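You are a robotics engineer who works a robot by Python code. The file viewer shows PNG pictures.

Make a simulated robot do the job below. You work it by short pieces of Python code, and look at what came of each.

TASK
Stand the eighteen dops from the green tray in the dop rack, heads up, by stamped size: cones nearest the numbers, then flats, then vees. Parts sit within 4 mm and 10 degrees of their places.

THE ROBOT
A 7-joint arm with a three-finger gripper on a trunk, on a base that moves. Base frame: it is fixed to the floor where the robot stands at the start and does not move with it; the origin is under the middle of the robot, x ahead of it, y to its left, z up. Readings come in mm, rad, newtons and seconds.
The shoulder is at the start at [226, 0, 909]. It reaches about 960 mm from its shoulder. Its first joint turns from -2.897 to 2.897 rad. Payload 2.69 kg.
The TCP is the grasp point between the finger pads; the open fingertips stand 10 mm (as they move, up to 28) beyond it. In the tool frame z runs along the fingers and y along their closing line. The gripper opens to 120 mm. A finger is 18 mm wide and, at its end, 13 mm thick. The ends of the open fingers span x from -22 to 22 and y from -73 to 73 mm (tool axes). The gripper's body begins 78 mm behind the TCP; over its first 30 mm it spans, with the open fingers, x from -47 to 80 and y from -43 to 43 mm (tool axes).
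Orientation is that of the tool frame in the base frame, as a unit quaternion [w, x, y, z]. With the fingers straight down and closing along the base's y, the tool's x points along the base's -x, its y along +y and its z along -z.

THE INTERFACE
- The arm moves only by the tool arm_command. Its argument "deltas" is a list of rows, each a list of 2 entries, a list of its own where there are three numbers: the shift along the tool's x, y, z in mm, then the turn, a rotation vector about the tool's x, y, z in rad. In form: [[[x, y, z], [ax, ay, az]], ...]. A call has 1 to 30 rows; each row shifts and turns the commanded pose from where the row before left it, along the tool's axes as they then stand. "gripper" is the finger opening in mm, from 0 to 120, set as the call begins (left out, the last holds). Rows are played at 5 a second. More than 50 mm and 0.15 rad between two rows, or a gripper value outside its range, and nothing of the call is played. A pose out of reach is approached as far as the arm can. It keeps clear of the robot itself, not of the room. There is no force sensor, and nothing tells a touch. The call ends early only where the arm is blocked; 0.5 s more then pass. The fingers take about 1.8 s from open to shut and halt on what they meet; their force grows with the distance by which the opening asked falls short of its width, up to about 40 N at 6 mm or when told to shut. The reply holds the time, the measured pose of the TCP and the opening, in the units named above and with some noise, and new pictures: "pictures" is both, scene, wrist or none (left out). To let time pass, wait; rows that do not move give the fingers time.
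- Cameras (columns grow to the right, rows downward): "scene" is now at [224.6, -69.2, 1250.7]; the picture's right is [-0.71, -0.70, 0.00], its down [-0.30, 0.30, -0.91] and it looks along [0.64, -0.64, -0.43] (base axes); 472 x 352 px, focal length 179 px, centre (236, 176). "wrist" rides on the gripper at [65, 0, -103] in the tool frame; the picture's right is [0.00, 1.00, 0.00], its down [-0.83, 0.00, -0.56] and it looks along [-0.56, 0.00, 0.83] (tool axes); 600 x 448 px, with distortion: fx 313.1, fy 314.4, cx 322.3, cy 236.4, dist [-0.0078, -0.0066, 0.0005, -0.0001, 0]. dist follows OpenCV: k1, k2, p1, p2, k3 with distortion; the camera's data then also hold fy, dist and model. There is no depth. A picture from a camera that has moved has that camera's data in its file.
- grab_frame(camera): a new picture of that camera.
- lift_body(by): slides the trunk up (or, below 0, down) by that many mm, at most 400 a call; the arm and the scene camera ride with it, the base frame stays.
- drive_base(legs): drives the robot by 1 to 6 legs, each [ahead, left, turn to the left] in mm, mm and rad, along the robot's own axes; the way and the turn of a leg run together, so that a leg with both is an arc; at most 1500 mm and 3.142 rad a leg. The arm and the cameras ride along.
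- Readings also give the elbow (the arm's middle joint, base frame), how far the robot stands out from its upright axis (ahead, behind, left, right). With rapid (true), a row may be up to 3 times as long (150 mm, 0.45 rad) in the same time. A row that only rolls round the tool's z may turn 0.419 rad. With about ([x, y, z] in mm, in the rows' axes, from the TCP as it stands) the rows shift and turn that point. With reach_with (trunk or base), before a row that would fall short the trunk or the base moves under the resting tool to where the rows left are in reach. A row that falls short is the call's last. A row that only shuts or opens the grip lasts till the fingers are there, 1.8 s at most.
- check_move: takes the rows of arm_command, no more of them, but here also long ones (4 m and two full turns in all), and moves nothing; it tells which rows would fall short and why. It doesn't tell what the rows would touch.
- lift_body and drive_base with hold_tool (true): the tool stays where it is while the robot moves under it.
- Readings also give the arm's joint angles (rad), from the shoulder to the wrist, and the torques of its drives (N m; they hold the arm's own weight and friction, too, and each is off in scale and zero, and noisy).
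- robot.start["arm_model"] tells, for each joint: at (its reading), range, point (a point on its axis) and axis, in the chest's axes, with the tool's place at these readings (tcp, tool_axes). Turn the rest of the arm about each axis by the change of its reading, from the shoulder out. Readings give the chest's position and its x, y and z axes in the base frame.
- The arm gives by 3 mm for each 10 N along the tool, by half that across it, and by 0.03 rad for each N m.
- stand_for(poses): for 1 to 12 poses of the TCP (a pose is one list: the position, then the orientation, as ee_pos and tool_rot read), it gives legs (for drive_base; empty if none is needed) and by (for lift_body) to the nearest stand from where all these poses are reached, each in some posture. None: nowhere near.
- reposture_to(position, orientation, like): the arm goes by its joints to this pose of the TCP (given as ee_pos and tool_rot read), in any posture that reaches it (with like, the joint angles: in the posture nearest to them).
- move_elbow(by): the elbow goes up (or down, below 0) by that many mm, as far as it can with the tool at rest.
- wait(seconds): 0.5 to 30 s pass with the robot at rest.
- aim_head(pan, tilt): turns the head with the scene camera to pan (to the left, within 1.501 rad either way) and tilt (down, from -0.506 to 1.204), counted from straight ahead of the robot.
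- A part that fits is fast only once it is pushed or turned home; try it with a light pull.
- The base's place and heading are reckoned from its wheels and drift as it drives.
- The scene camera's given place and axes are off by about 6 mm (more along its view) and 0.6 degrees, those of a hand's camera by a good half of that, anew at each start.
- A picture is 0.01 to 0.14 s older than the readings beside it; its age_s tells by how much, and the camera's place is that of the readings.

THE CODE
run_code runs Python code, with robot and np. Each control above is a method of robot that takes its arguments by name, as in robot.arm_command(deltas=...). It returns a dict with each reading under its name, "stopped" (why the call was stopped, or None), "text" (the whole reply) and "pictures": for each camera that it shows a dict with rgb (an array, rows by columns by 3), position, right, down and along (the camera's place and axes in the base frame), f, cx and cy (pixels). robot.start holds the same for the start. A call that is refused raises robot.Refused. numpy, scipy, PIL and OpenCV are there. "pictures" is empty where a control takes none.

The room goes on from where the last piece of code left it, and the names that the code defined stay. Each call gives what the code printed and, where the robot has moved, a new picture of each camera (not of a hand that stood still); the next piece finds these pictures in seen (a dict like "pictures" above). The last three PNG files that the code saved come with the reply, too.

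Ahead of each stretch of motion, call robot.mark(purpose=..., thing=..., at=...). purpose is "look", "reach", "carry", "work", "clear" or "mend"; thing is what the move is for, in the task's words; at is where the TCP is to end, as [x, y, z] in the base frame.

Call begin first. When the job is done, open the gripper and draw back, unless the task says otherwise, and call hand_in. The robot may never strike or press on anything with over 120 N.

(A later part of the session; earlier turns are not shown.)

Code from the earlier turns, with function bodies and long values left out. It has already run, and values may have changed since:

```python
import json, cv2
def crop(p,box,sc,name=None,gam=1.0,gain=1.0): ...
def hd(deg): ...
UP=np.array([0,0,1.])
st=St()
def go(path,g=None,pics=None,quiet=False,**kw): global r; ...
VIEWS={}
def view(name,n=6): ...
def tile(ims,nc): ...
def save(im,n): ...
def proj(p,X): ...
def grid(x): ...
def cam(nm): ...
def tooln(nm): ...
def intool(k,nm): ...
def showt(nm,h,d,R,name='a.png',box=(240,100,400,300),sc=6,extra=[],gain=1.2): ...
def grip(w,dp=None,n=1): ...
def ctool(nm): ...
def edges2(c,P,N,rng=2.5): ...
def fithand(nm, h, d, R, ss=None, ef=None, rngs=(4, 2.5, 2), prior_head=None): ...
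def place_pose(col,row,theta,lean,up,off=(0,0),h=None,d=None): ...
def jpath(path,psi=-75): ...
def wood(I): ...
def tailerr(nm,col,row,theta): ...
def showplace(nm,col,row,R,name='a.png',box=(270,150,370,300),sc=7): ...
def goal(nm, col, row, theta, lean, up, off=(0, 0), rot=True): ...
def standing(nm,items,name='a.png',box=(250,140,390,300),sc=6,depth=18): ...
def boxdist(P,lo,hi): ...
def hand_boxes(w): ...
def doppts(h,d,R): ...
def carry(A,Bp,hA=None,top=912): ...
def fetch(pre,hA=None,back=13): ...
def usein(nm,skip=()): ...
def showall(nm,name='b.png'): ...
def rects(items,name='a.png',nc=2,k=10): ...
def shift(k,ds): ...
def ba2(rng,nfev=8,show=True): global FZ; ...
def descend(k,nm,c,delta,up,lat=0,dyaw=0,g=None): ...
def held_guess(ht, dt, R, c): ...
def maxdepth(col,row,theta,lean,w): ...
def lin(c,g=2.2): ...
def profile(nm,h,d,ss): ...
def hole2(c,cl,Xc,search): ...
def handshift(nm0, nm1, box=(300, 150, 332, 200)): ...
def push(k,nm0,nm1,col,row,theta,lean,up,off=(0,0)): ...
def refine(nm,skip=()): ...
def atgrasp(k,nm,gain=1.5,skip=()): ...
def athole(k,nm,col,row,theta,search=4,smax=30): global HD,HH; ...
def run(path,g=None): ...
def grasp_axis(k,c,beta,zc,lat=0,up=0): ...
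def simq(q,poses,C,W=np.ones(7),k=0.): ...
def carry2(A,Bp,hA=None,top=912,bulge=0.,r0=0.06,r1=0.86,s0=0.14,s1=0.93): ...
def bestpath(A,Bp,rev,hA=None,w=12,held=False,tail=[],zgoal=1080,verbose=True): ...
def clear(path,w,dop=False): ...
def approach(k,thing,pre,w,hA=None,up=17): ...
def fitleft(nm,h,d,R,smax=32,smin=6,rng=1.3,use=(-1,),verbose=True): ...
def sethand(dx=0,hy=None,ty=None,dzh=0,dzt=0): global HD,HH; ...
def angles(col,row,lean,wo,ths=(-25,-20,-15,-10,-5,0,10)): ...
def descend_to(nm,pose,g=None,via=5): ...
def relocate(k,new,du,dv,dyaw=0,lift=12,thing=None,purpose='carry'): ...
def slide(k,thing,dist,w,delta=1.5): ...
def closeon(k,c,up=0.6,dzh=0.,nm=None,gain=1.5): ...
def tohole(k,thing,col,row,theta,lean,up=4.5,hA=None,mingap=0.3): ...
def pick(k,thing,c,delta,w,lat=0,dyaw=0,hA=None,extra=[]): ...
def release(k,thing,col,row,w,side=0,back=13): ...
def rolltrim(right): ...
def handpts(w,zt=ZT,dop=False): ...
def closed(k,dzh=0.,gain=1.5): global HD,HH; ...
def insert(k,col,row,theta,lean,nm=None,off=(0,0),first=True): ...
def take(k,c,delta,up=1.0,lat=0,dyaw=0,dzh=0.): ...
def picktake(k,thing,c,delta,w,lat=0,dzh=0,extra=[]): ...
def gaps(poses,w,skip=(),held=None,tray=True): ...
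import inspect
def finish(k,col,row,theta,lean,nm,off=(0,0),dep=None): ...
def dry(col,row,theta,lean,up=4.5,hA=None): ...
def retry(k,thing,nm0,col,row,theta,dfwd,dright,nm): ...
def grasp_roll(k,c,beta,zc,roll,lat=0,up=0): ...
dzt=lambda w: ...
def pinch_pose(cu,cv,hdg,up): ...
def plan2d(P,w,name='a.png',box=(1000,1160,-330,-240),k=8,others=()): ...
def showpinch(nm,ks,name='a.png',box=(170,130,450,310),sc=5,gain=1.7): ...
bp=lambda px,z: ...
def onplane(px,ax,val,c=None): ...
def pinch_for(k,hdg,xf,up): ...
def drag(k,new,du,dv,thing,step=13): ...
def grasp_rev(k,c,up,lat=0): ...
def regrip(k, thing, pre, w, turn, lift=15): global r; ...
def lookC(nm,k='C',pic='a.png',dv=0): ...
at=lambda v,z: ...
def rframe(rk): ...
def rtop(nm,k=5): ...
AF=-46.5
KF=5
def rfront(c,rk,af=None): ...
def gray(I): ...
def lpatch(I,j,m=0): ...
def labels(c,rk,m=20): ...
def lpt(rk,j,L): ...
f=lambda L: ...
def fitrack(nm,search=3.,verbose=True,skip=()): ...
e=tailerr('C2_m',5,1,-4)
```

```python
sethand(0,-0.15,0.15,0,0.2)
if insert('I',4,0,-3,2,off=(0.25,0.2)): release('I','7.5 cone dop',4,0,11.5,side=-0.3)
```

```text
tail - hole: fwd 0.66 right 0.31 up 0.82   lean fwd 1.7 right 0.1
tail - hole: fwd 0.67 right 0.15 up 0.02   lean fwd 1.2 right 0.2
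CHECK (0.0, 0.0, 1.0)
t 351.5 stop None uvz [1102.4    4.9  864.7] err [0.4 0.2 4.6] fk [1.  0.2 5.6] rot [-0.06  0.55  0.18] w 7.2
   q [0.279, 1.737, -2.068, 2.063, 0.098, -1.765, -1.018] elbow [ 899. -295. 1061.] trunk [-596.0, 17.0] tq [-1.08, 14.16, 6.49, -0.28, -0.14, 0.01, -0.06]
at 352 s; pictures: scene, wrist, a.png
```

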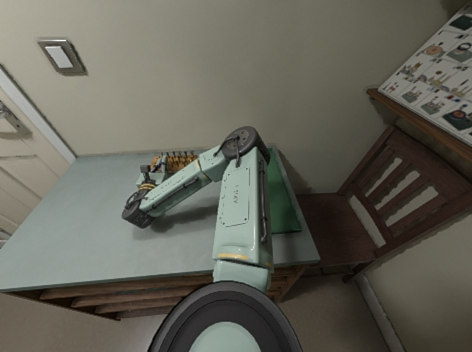

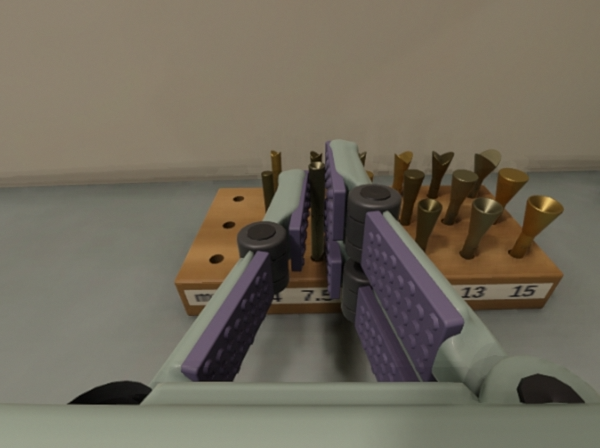

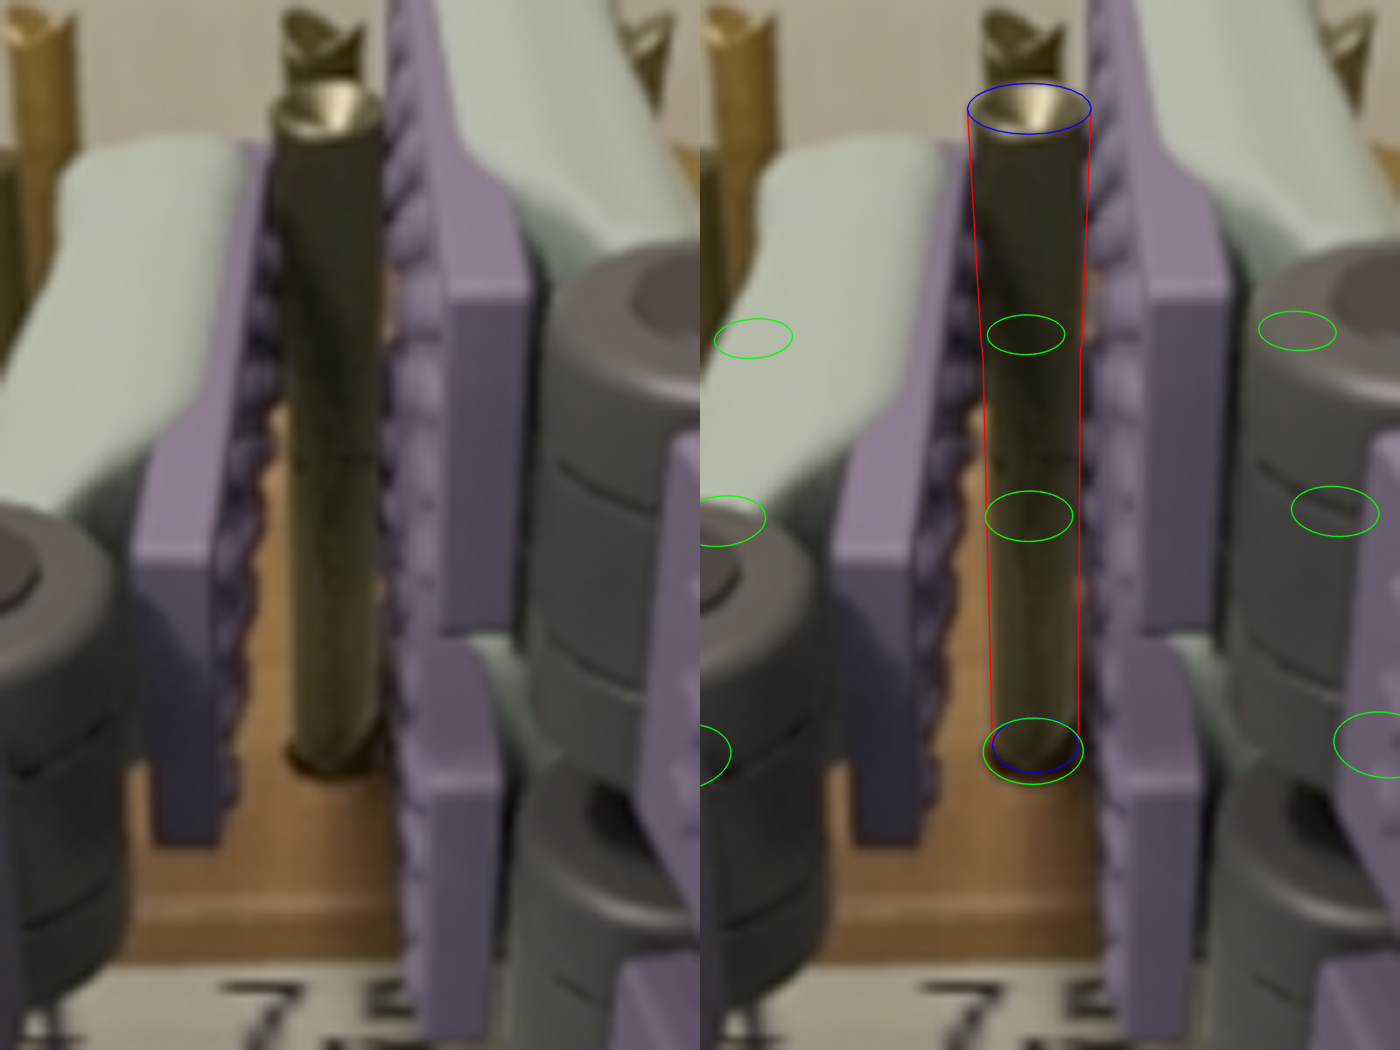

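```python
e=retry('I','7.5 cone dop','I_m',4,0,-3,-1.0,-0.1,'I_r')
if abs(e@hd(-93))<0.45 and -0.8<e@hd(-3)<0.35 and insert('I',4,0,-3,2,nm='I_r',off=(-0.2,0),first=False): release('I','7.5 cone dop',4,0,11.5,side=-0.3)
```

```text
tail - hole: fwd -0.67 right 0.16 up 0.86   lean fwd 1.8 right 0.2
tail - hole: fwd -0.91 right -0.39 up -3.43   lean fwd 1.6 right 0.1
tail - hole: fwd -0.14 right -0.47 up -9.88   lean fwd 1.7 right 0.1
slip (0.0, 0.0, 0.99) rack [1157.   -23.8  825.4] -2.12
t 353.5 stop None uvz [1103.4    4.7  855.1] err [1.3 0.2 1.4] fk [1.4 0.7 1.6] rot [ 0.01  0.06 -0.01] w 7.2
   q [0.274, 1.723, -2.079, 2.054, 0.093, -1.763, -1.014] elbow [ 900. -293. 1053.] trunk [-596.0, 17.0] tq [0.56, 17.69, 9.7, -0.32, -1.48, -0.72, -0.02]
t 355.0 stop None uvz [1082.1    6.7  879.7] err [2.  0.7 2. ] fk [1.1 1.4 1.9] rot [-0.06 -0.12  0.04] w 11.5
   q [0.279, 1.751, -2.042, 2.129, 0.129, -1.819, -1.026] elbow [ 900. -294. 1070.] trunk [-596.0, 17.0] tq [-0.26, 17.67, 10.0, -0.62, -1.47, -0.92, -0.08]
rack [1156.97  -22.87  826.53] yaw -2.18 holes [13, 20] labels [4, 0] rms 0.13 sd [0.12 0.1  0.13]
at 355 s; pictures: scene, wrist, b.png, a.png
```

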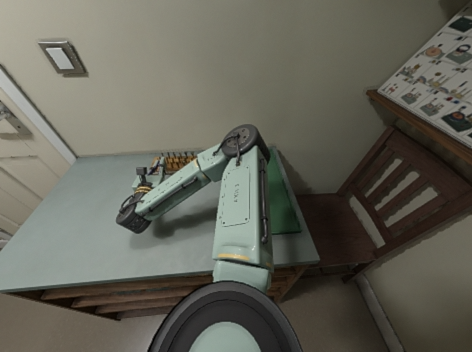

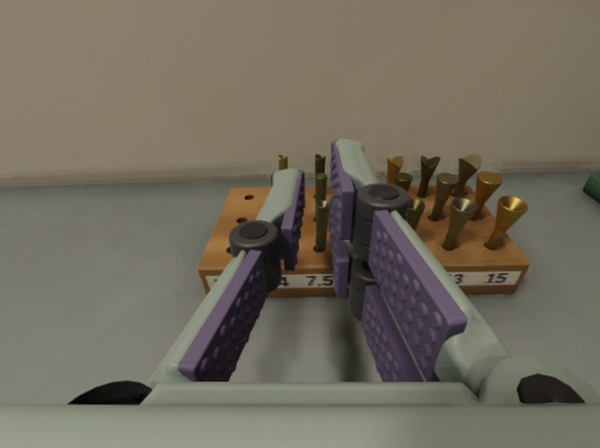

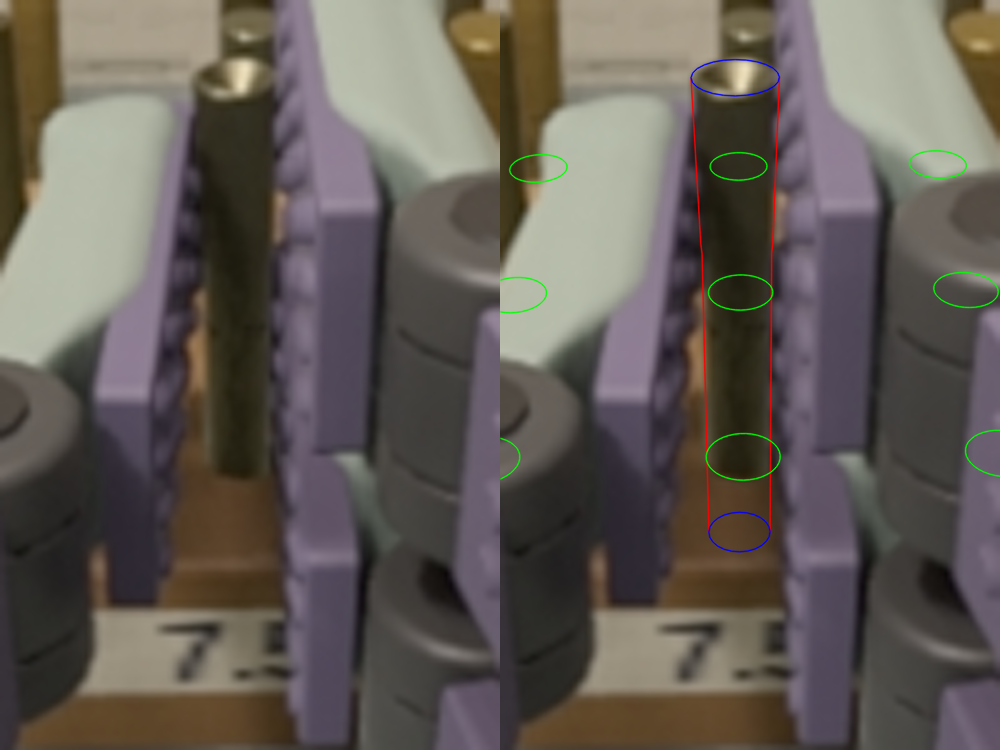

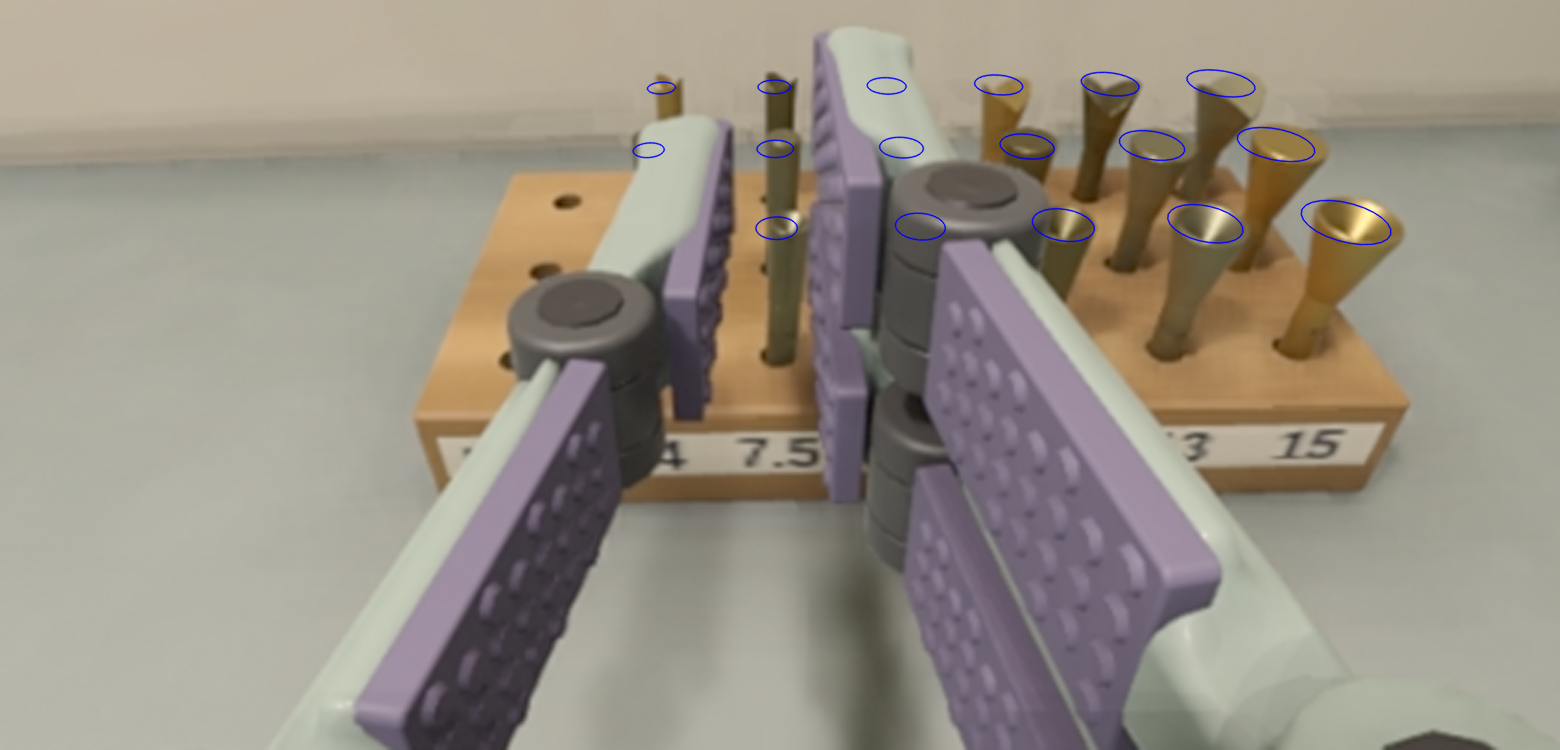

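```python
picktake('Q','6.4 cone dop',38,2,13)
```

```text
{'Q': 3.3}
path: bulge 0.2 (0.06, 0.7, 0.25, 0.93) rows 42 elbow z 939..1108 end 939 joint margin -0.15 [ 1.32  1.31 -1.25  2.44  1.64 -2.01  3.  ]
lowest z: mid 866 end [860. 854. 838. 820.]  max u 1111
{}
t 364.3 stop None uvz [ 845.7 -287.2  849.4] err [-0.8  1.   0.8] fk [-0.  -0.  -0.2] rot [-0.09 -0.05  0.07] w 12.7
   q [1.445, 1.913, -1.466, 2.438, 1.862, -1.41, 2.897] elbow [ 629. -559. 1140.] trunk [-596.0, 17.0] tq [-0.28, 11.42, 8.14, -2.31, 0.19, 0.02, 0.0]
landmarks Q
FZ 802.25 he [-3.84  1.33  0.98] [-0.02  0.47 -0.23]
view fix [ 0.06 -0.04  0.06]
moved 0.03 seen True
t 365.0 stop None uvz [ 846.8 -286.4  832. ] err [-0.   1.6  1.1] fk [0.8 1.3 0.9] rot [-0.14  0.06 -0.03] w 12.7
   q [1.426, 1.895, -1.518, 2.445, 1.81, -1.388, 2.915] elbow [ 631. -560. 1133.] trunk [-596.0, 17.0] tq [0.4, 11.11, 6.66, -1.65, -0.1, -0.01, -0.1]
landmarks Q
in tool: head [10.09 -0.91 26.21] tail [-39.88  -0.91  27.9 ] tips above floor [1.42 2.88]
t 366.6 stop None uvz [ 847.1 -288.4  830.8] err [0.8 1.3 0.1] fk [1.2 2.1 0.2] rot [-0.47  0.53  0.08] w 6.6
   q [1.436, 1.89, -1.517, 2.449, 1.805, -1.384, 2.909] elbow [ 630. -563. 1135.] trunk [-596.0, 17.0] tq [0.23, 11.99, 6.3, -1.64, 0.26, -0.54, -0.07]
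landmarks 
in tool: head [11.35 -0.95 25.12] tail [-38.64  -0.95  26.44] tips above floor [0.45 1.59]
hand guess [11.35  0.1  24.97] [-38.64   0.13  26.29]
at 367 s; pictures: scene, wrist, b.png, c.png, a.png
```

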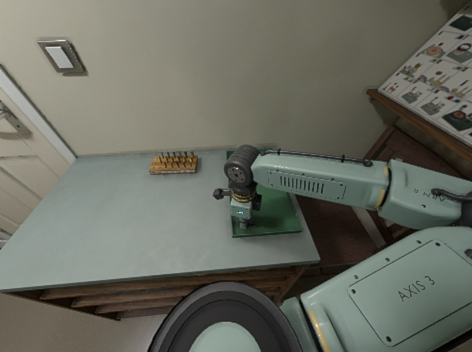

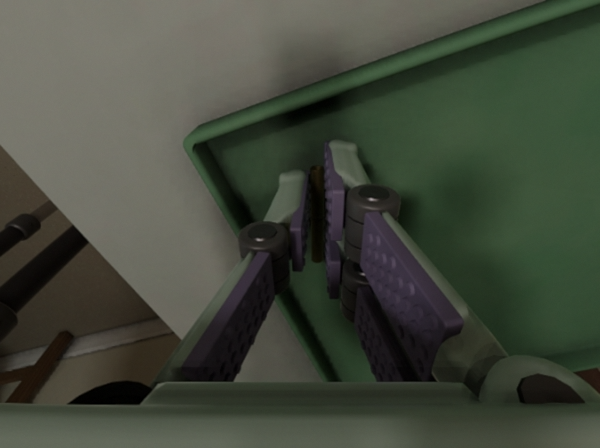

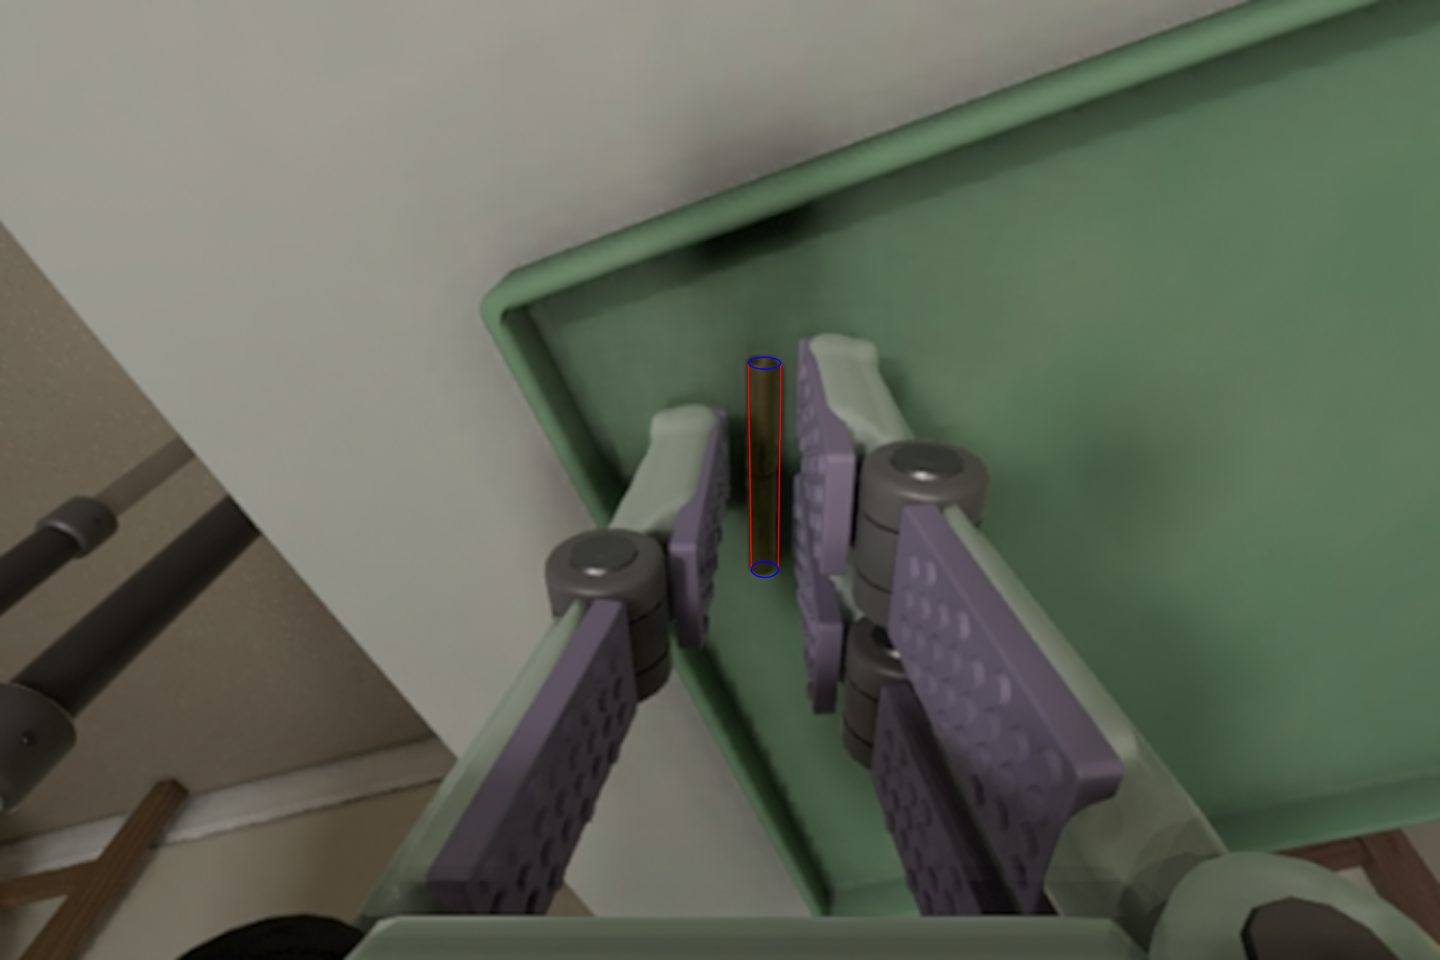

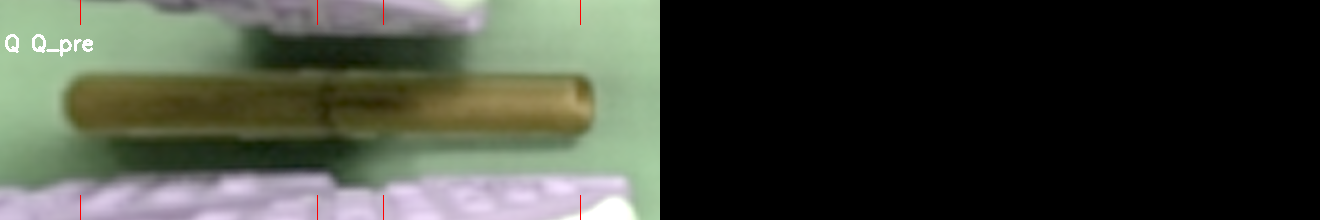

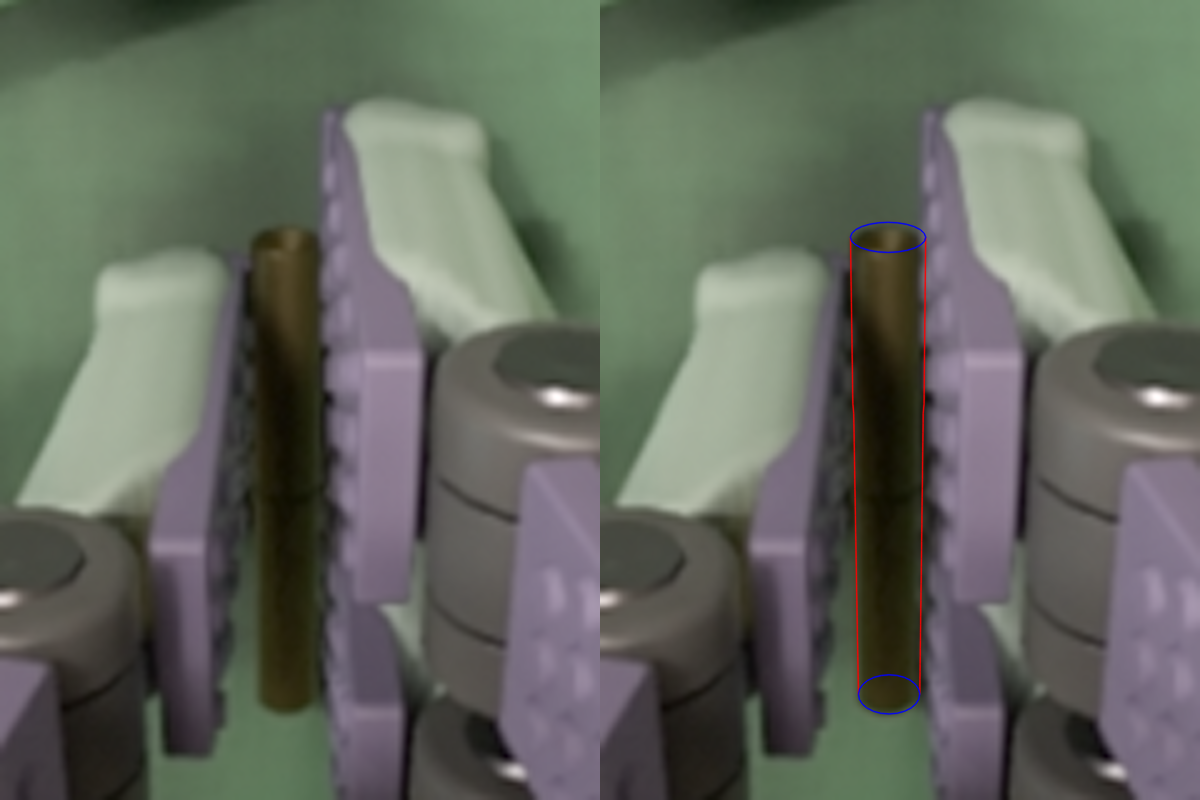

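```python
sethand(-0.45,0,-0.1,0.4,0.6);angles(5,0,2,10.5,(-3,));tohole('Q','6.4 cone dop',5,0,-3,2,mingap=3)
```

```text
-3 {'hole4': 5.9} {'hole4': 4.1} q6 -1.78
path: bulge 0.2 (0.06, 0.7, 0.25, 0.93) rows 42 elbow z 1065..1169 end 1095 joint margin 0.12 [ 0.12  1.84 -2.19  2.    0.24 -1.74 -0.87]
lowest z: mid 852 end [841. 834. 830. 815.]  max u 1136
max depth 17.0 {'hole4': 5.9}
t 376.3 stop None uvz [1105.3   31.8  873.1] err [0.6 0.3 1.3] fk [0.4 0.6 0.2] rot [0.32 0.26 0.05] w 6.6
   q [0.202, 1.761, -2.072, 2.011, 0.152, -1.763, -1.014] elbow [ 899. -269. 1074.] trunk [-596.0, 17.0] tq [-0.12, 18.05, 9.69, -1.41, -1.47, -0.9, -0.05]
rack [1156.18  -22.57  825.27] yaw -2.17 holes [5] labels [1, 0] rms 0.50 sd [0.15 0.26 0.24]
side fit: inliers 23/24 head [10.9   0.38 25.38] tail [-39.08  -0.14  26.9 ]
tail - hole: fwd 1.49 right -0.39 up 6.66   lean fwd 1.7 right 0.5
at 376 s; pictures: scene, wrist, a.png
```

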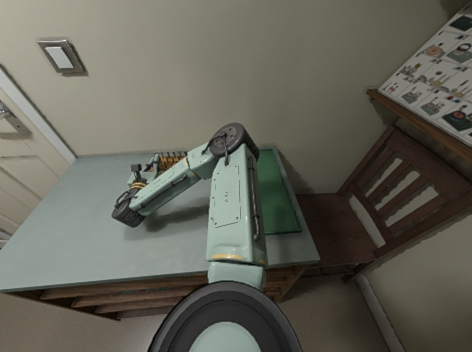

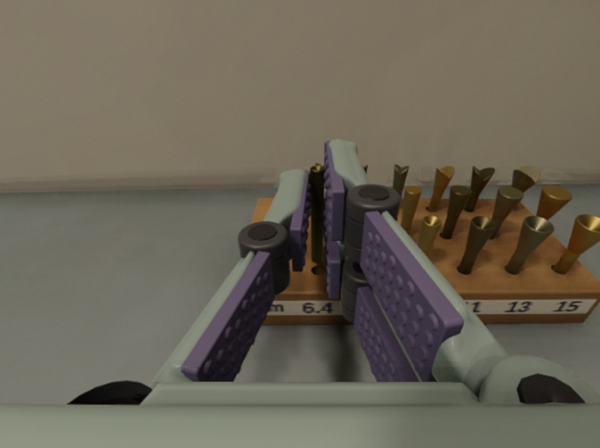

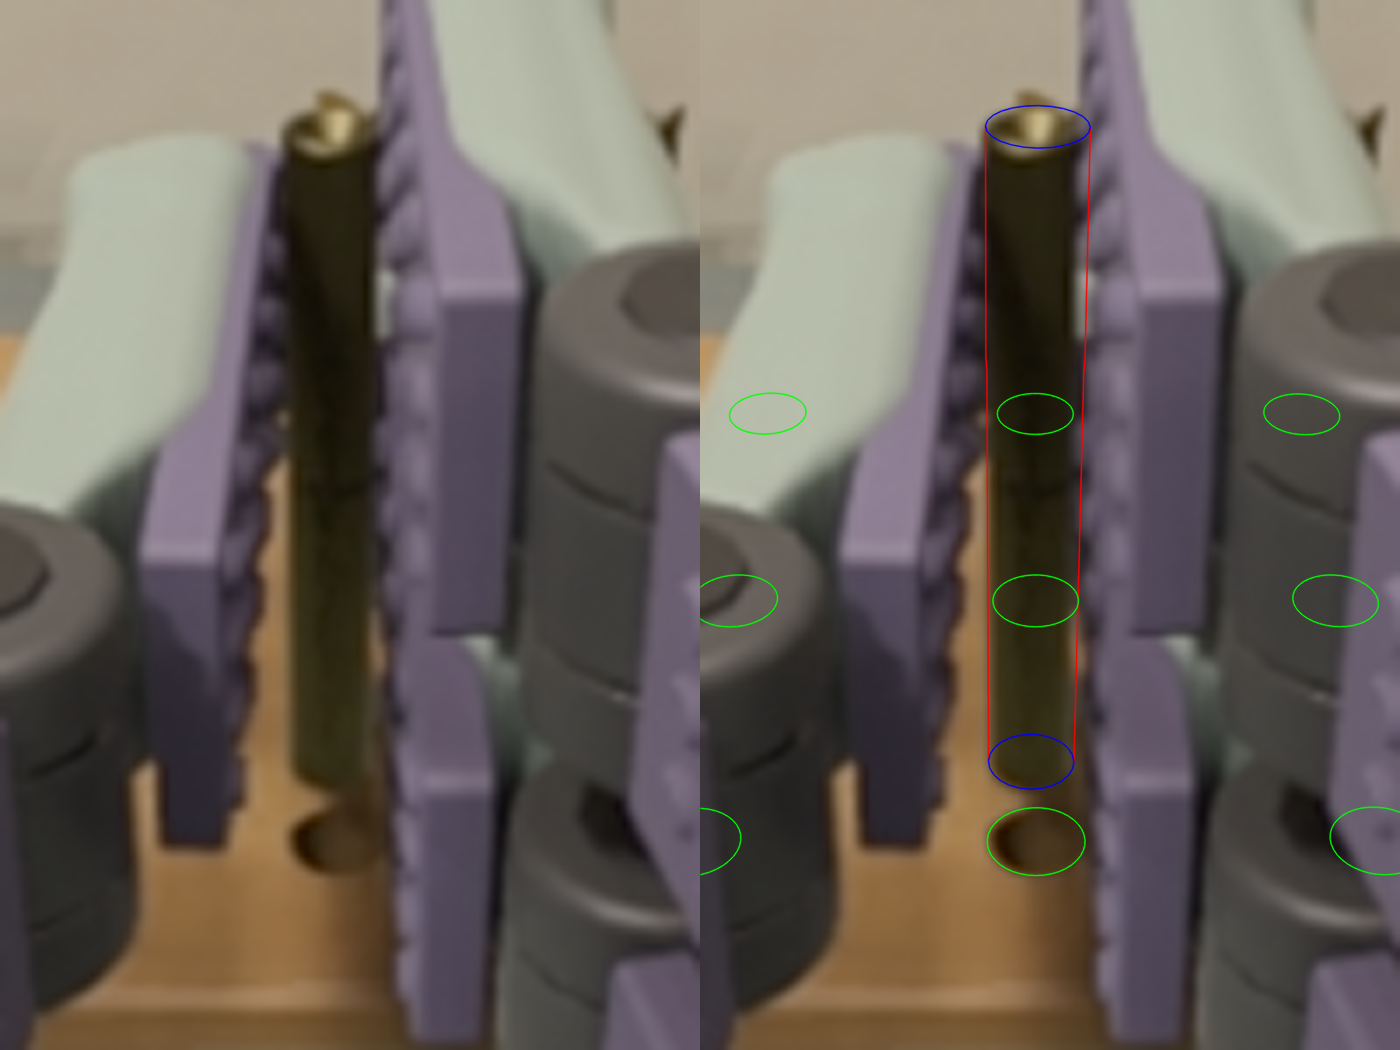

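```python
sethand(-0.1,0,-0.1)
def xpatch(I,m=0):x=int((98-56)*KF);y=int(12*KF);return I[y-24-m:y+24+m,x-35-m:x+35+m]
XT=xpatch(gray(rfront(cam('Q_h'),VIEWS['Q_h']['rack']))).copy();labels0=labels;lpt0=lpt
def labels(c,rk,m=20):
    out=labels0(c,rk,m);out.pop(5,None);o,ea,eb=rframe(rk);S=cv2.matchTemplate(xpatch(gray(rfront(c,rk)),m),XT,cv2.TM_CCOEFF_NORMED);y,x=np.unravel_index(S.argmax(),S.shape)
    if S.max()>0.86 and 0<y<S.shape[0]-1 and 0<x<S.shape[1]-1:
        sp=lambda a_,b_,c_:0.5*(a_-c_)/(a_-2*b_+c_);dx=x+sp(*S[y,x-1:x+2])-m;dy=y+sp(*S[y-1:y+2,x])-m;out[7]=proj(c,o+ea*AF+eb*(56-dx/KF)+UP*(-11-dy/KF))[0]
    return out
def lpt(rk,j,L):
    if j<7:return lpt0(rk,j,L)
    o,ea,eb=rframe(rk);return o+ea*AF+eb*56-UP*11
go([(st.p-UP*5.2-hd(-3)*1.4+hd(-93)*0.25,st.R)],quiet=True);view('Q_m',6);fitrack('Q_m',1.5);e=tailerr('Q_m',5,0,-3);showplace('Q_m',5,0,3.175)
```

```text
rack [1156.52  -23.25  825.43] yaw -2.20 holes [] labels [1, 0, 7] rms 0.81 sd [0.13 0.14 0.2 ]
tail - hole: fwd -0.17 right -0.34 up 0.74   lean fwd 1.7 right 0.0
at 377 s; pictures: scene, wrist, a.png
```

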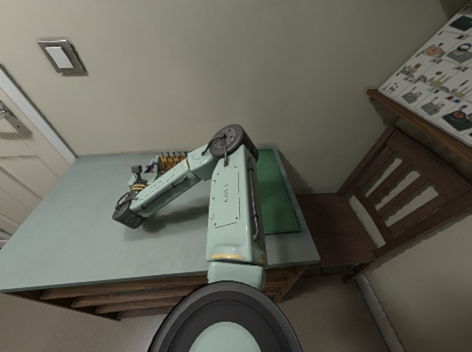

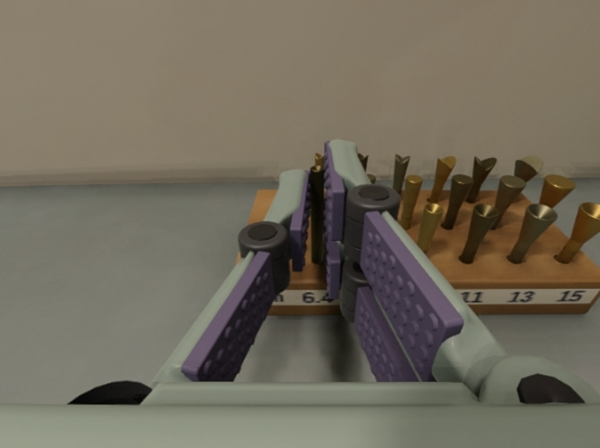

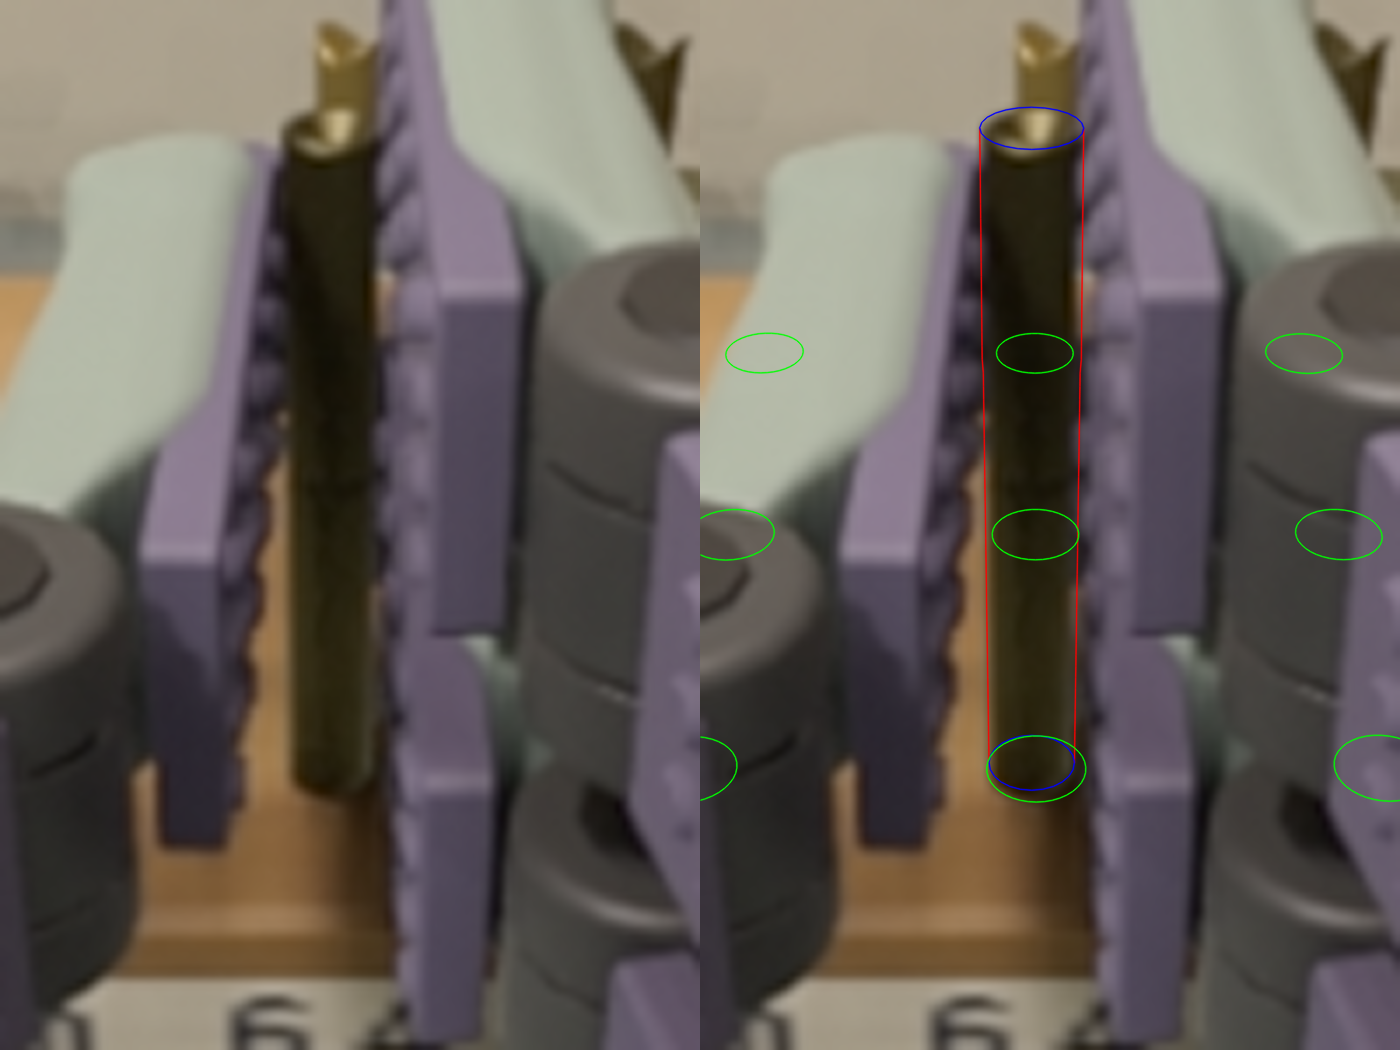

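```python
if insert('Q',5,0,-3,2,nm='Q_m',off=(-0.1,0.15),first=False): release('Q','6.4 cone dop',5,0,10.5,side=0)
```

```text
tail - hole: fwd 0.02 right -0.15 up 0.59   lean fwd 1.8 right -0.2
tail - hole: fwd -0.05 right 0.10 up -0.24   lean fwd 1.4 right -0.4
CHECK (0.0, 0.0, 1.0)
t 377.5 stop None uvz [1104.7   31.9  866.1] err [1.5 0.8 4.6] fk [0.4 0.6 5.1] rot [0.22 0.7  0.28] w 6.6
   q [0.194, 1.749, -2.086, 2.005, 0.14, -1.772, -1.012] elbow [ 903. -264. 1067.] trunk [-596.0, 17.0] tq [-1.13, 15.22, 6.72, -0.43, -0.32, -0.1, -0.1]
at 378 s; pictures: scene, wrist, a.png
```

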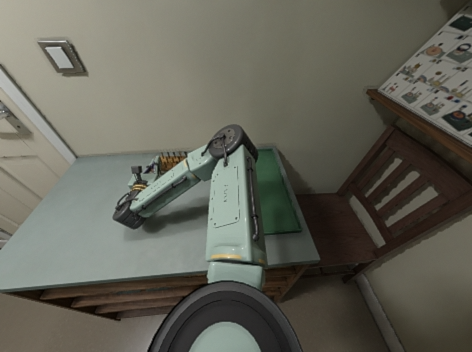

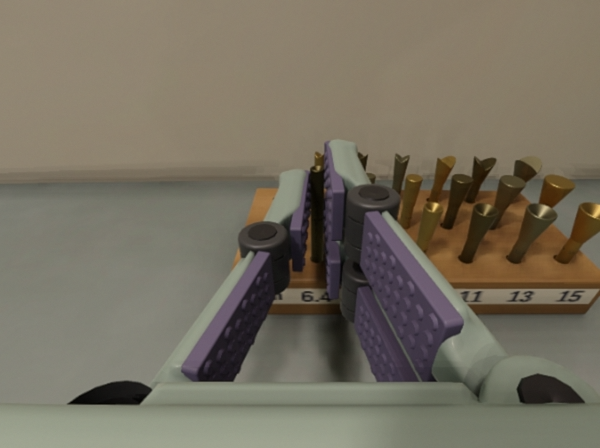

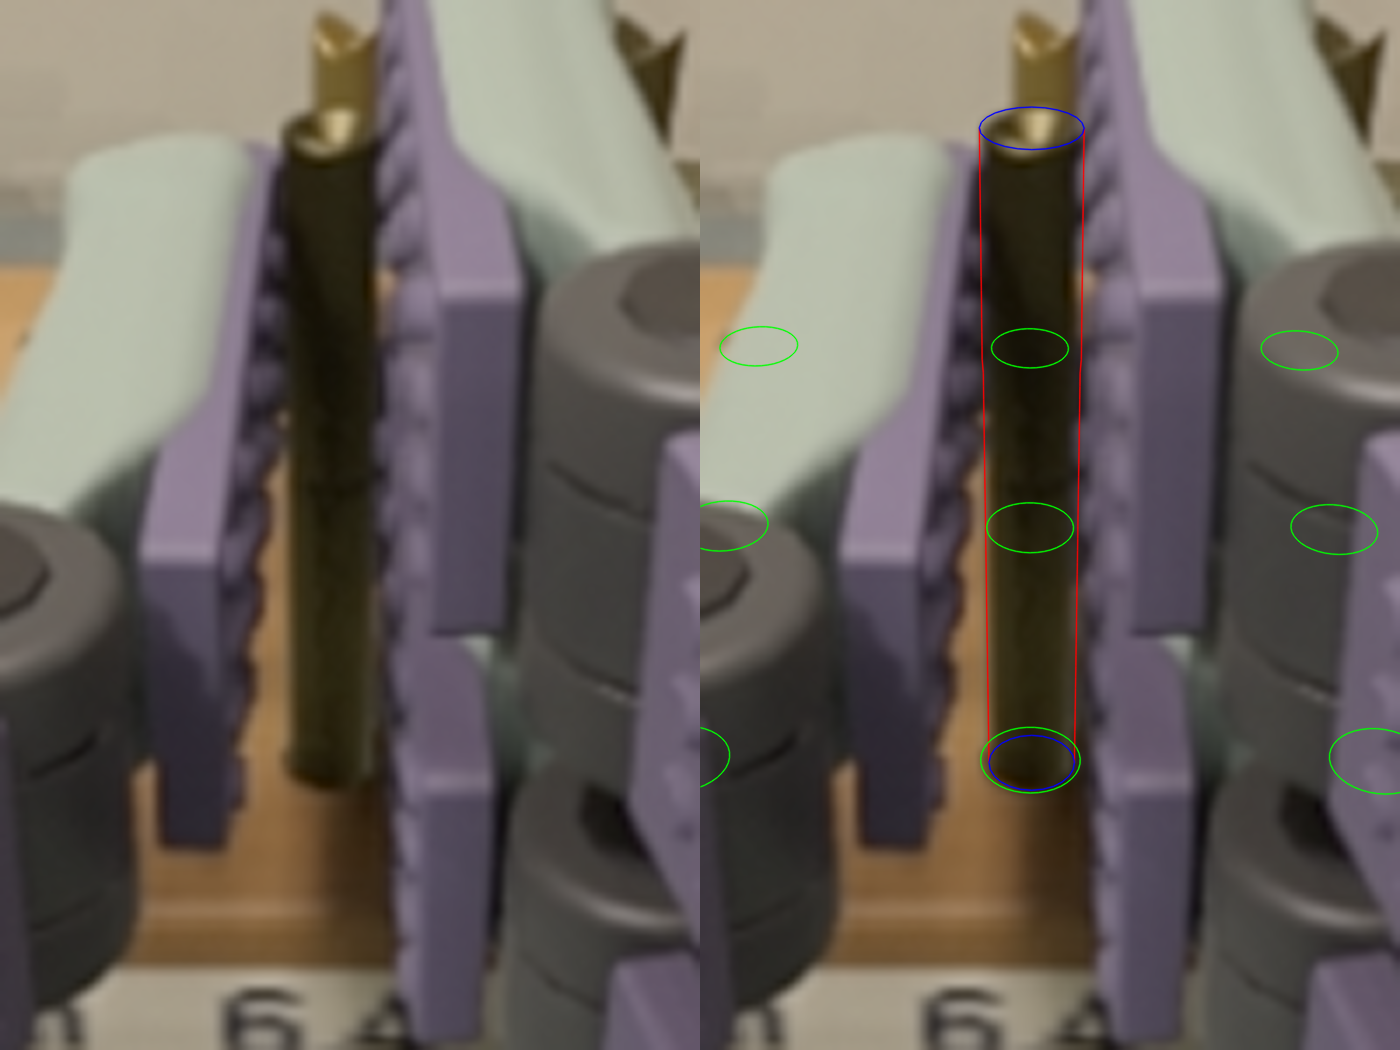

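```python
ims=[]
for n in['Q_h','Q_m','Q_t0','Q_i','I_i','C2_h']:
    I=crop(VIEWS[n],(304,245,334,280),14,None,0.55,2.6).copy();cv2.putText(I,n,(4,20),0,0.7,(255,255,255),2)
    for y in range(250,280,5):I[(y-245)*14+7,::10]=(0,255,0)
    ims.append(I)
save(tile(ims,3),'a.png')
for n in['Q_h','Q_m','Q_t0','Q_i']:print(n,VIEWS[n]['rgb'][257:278,316:319,0].mean(1).round().astype(int),proj(cam(n),grid(VIEWS[n]['rack'])[5]-hd(-3)*3.78)[0].round(2))
```

```text
Q_h [25 25 25 25 25 31 46 53 45 35 33 34 36 37 38 38 38 45 68 76 78] [317.42 274.69]
Q_m [17 16 15 14 14 15 21 35 46 49 49 51 52 52 52 52 52 52 53 53 53] [317.45 264.19]
Q_t0 [18 17 16 16 15 17 25 35 45 48 48 50 51 52 52 53 53 53 53 53 53] [317.08 264.23]
Q_i [16 15 14 13 14 20 37 44 43 42 42 42 42 41 41 41 42 42 42 41 42] [316.61 262.89]
at 378 s; pictures: a.png
```

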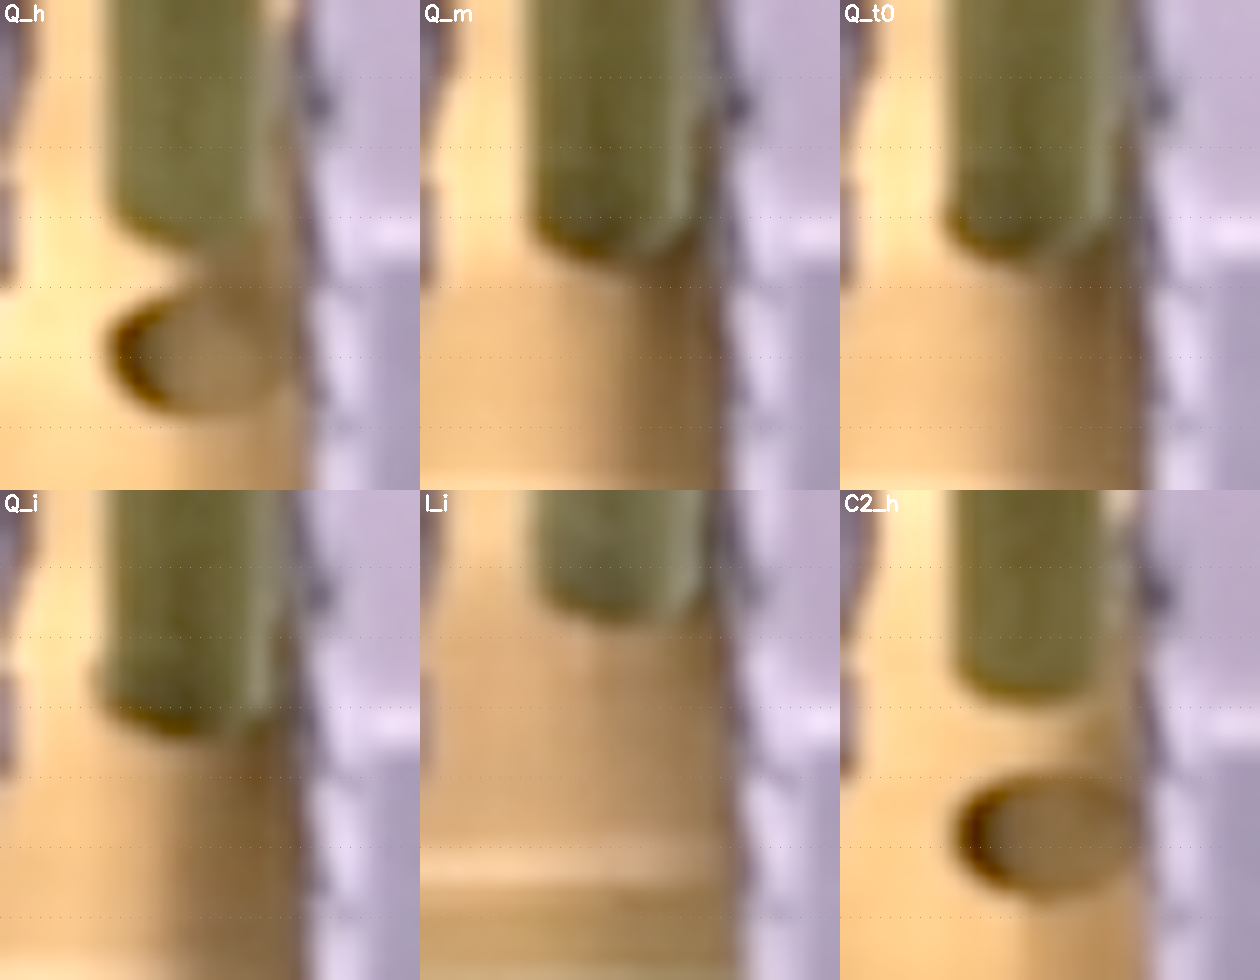

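```python
e=retry('Q','6.4 cone dop','Q_t0',5,0,-3,0.8,0.0,'Q_r')
if abs(e@hd(-93))<0.45 and 0.3<e@hd(-3)<1.15 and insert('Q',5,0,-3,2,nm='Q_r',off=(0.6,0.0),first=False): release('Q','6.4 cone dop',5,0,10.5,side=0)
```

```text
tail - hole: fwd 0.53 right -0.05 up 2.14   lean fwd 1.7 right -0.5
tail - hole: fwd 0.42 right 0.88 up -5.09   lean fwd 1.7 right -0.5
rack [1155.92  -23.11  825.72] yaw -2.11 holes [] labels [2, 1] rms 0.03 sd [0.25 0.58 0.44]
tail - hole: fwd 0.90 right -0.08 up -10.21   lean fwd 1.6 right -0.5
slip (-0.2, 0.2, 0.99) rack [1155.9  -23.1  825.7] -2.11
t 379.3 stop None uvz [1104.1   31.4  855.4] err [-0.2 -0.5  0.1] fk [ 0.1 -0.1  1.6] rot [0.21 0.46 0.23] w 6.6
   q [0.182, 1.74, -2.108, 1.991, 0.136, -1.77, -0.995] elbow [ 905. -262. 1062.] trunk [-596.0, 17.0] tq [-0.26, 17.95, 9.34, -0.6, -1.44, -0.79, -0.07]
t 380.8 stop None uvz [1083.5   33.1  877.6] err [ 1.2  0.1 -1.7] fk [ 1.2 -0.6 -1.9] rot [0.13 0.13 0.24] w 9.9
   q [0.194, 1.768, -2.063, 2.066, 0.169, -1.822, -1.018] elbow [ 900. -262. 1074.] trunk [-596.0, 17.0] tq [-0.86, 17.65, 8.7, -1.1, -1.57, -0.82, -0.12]
rack [1156.29  -22.86  825.68] yaw -2.17 holes [] labels [1, 0, 7] rms 0.46 sd [0.15 0.16 0.2 ]
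at 381 s; pictures: scene, wrist, b.png, a.png
```

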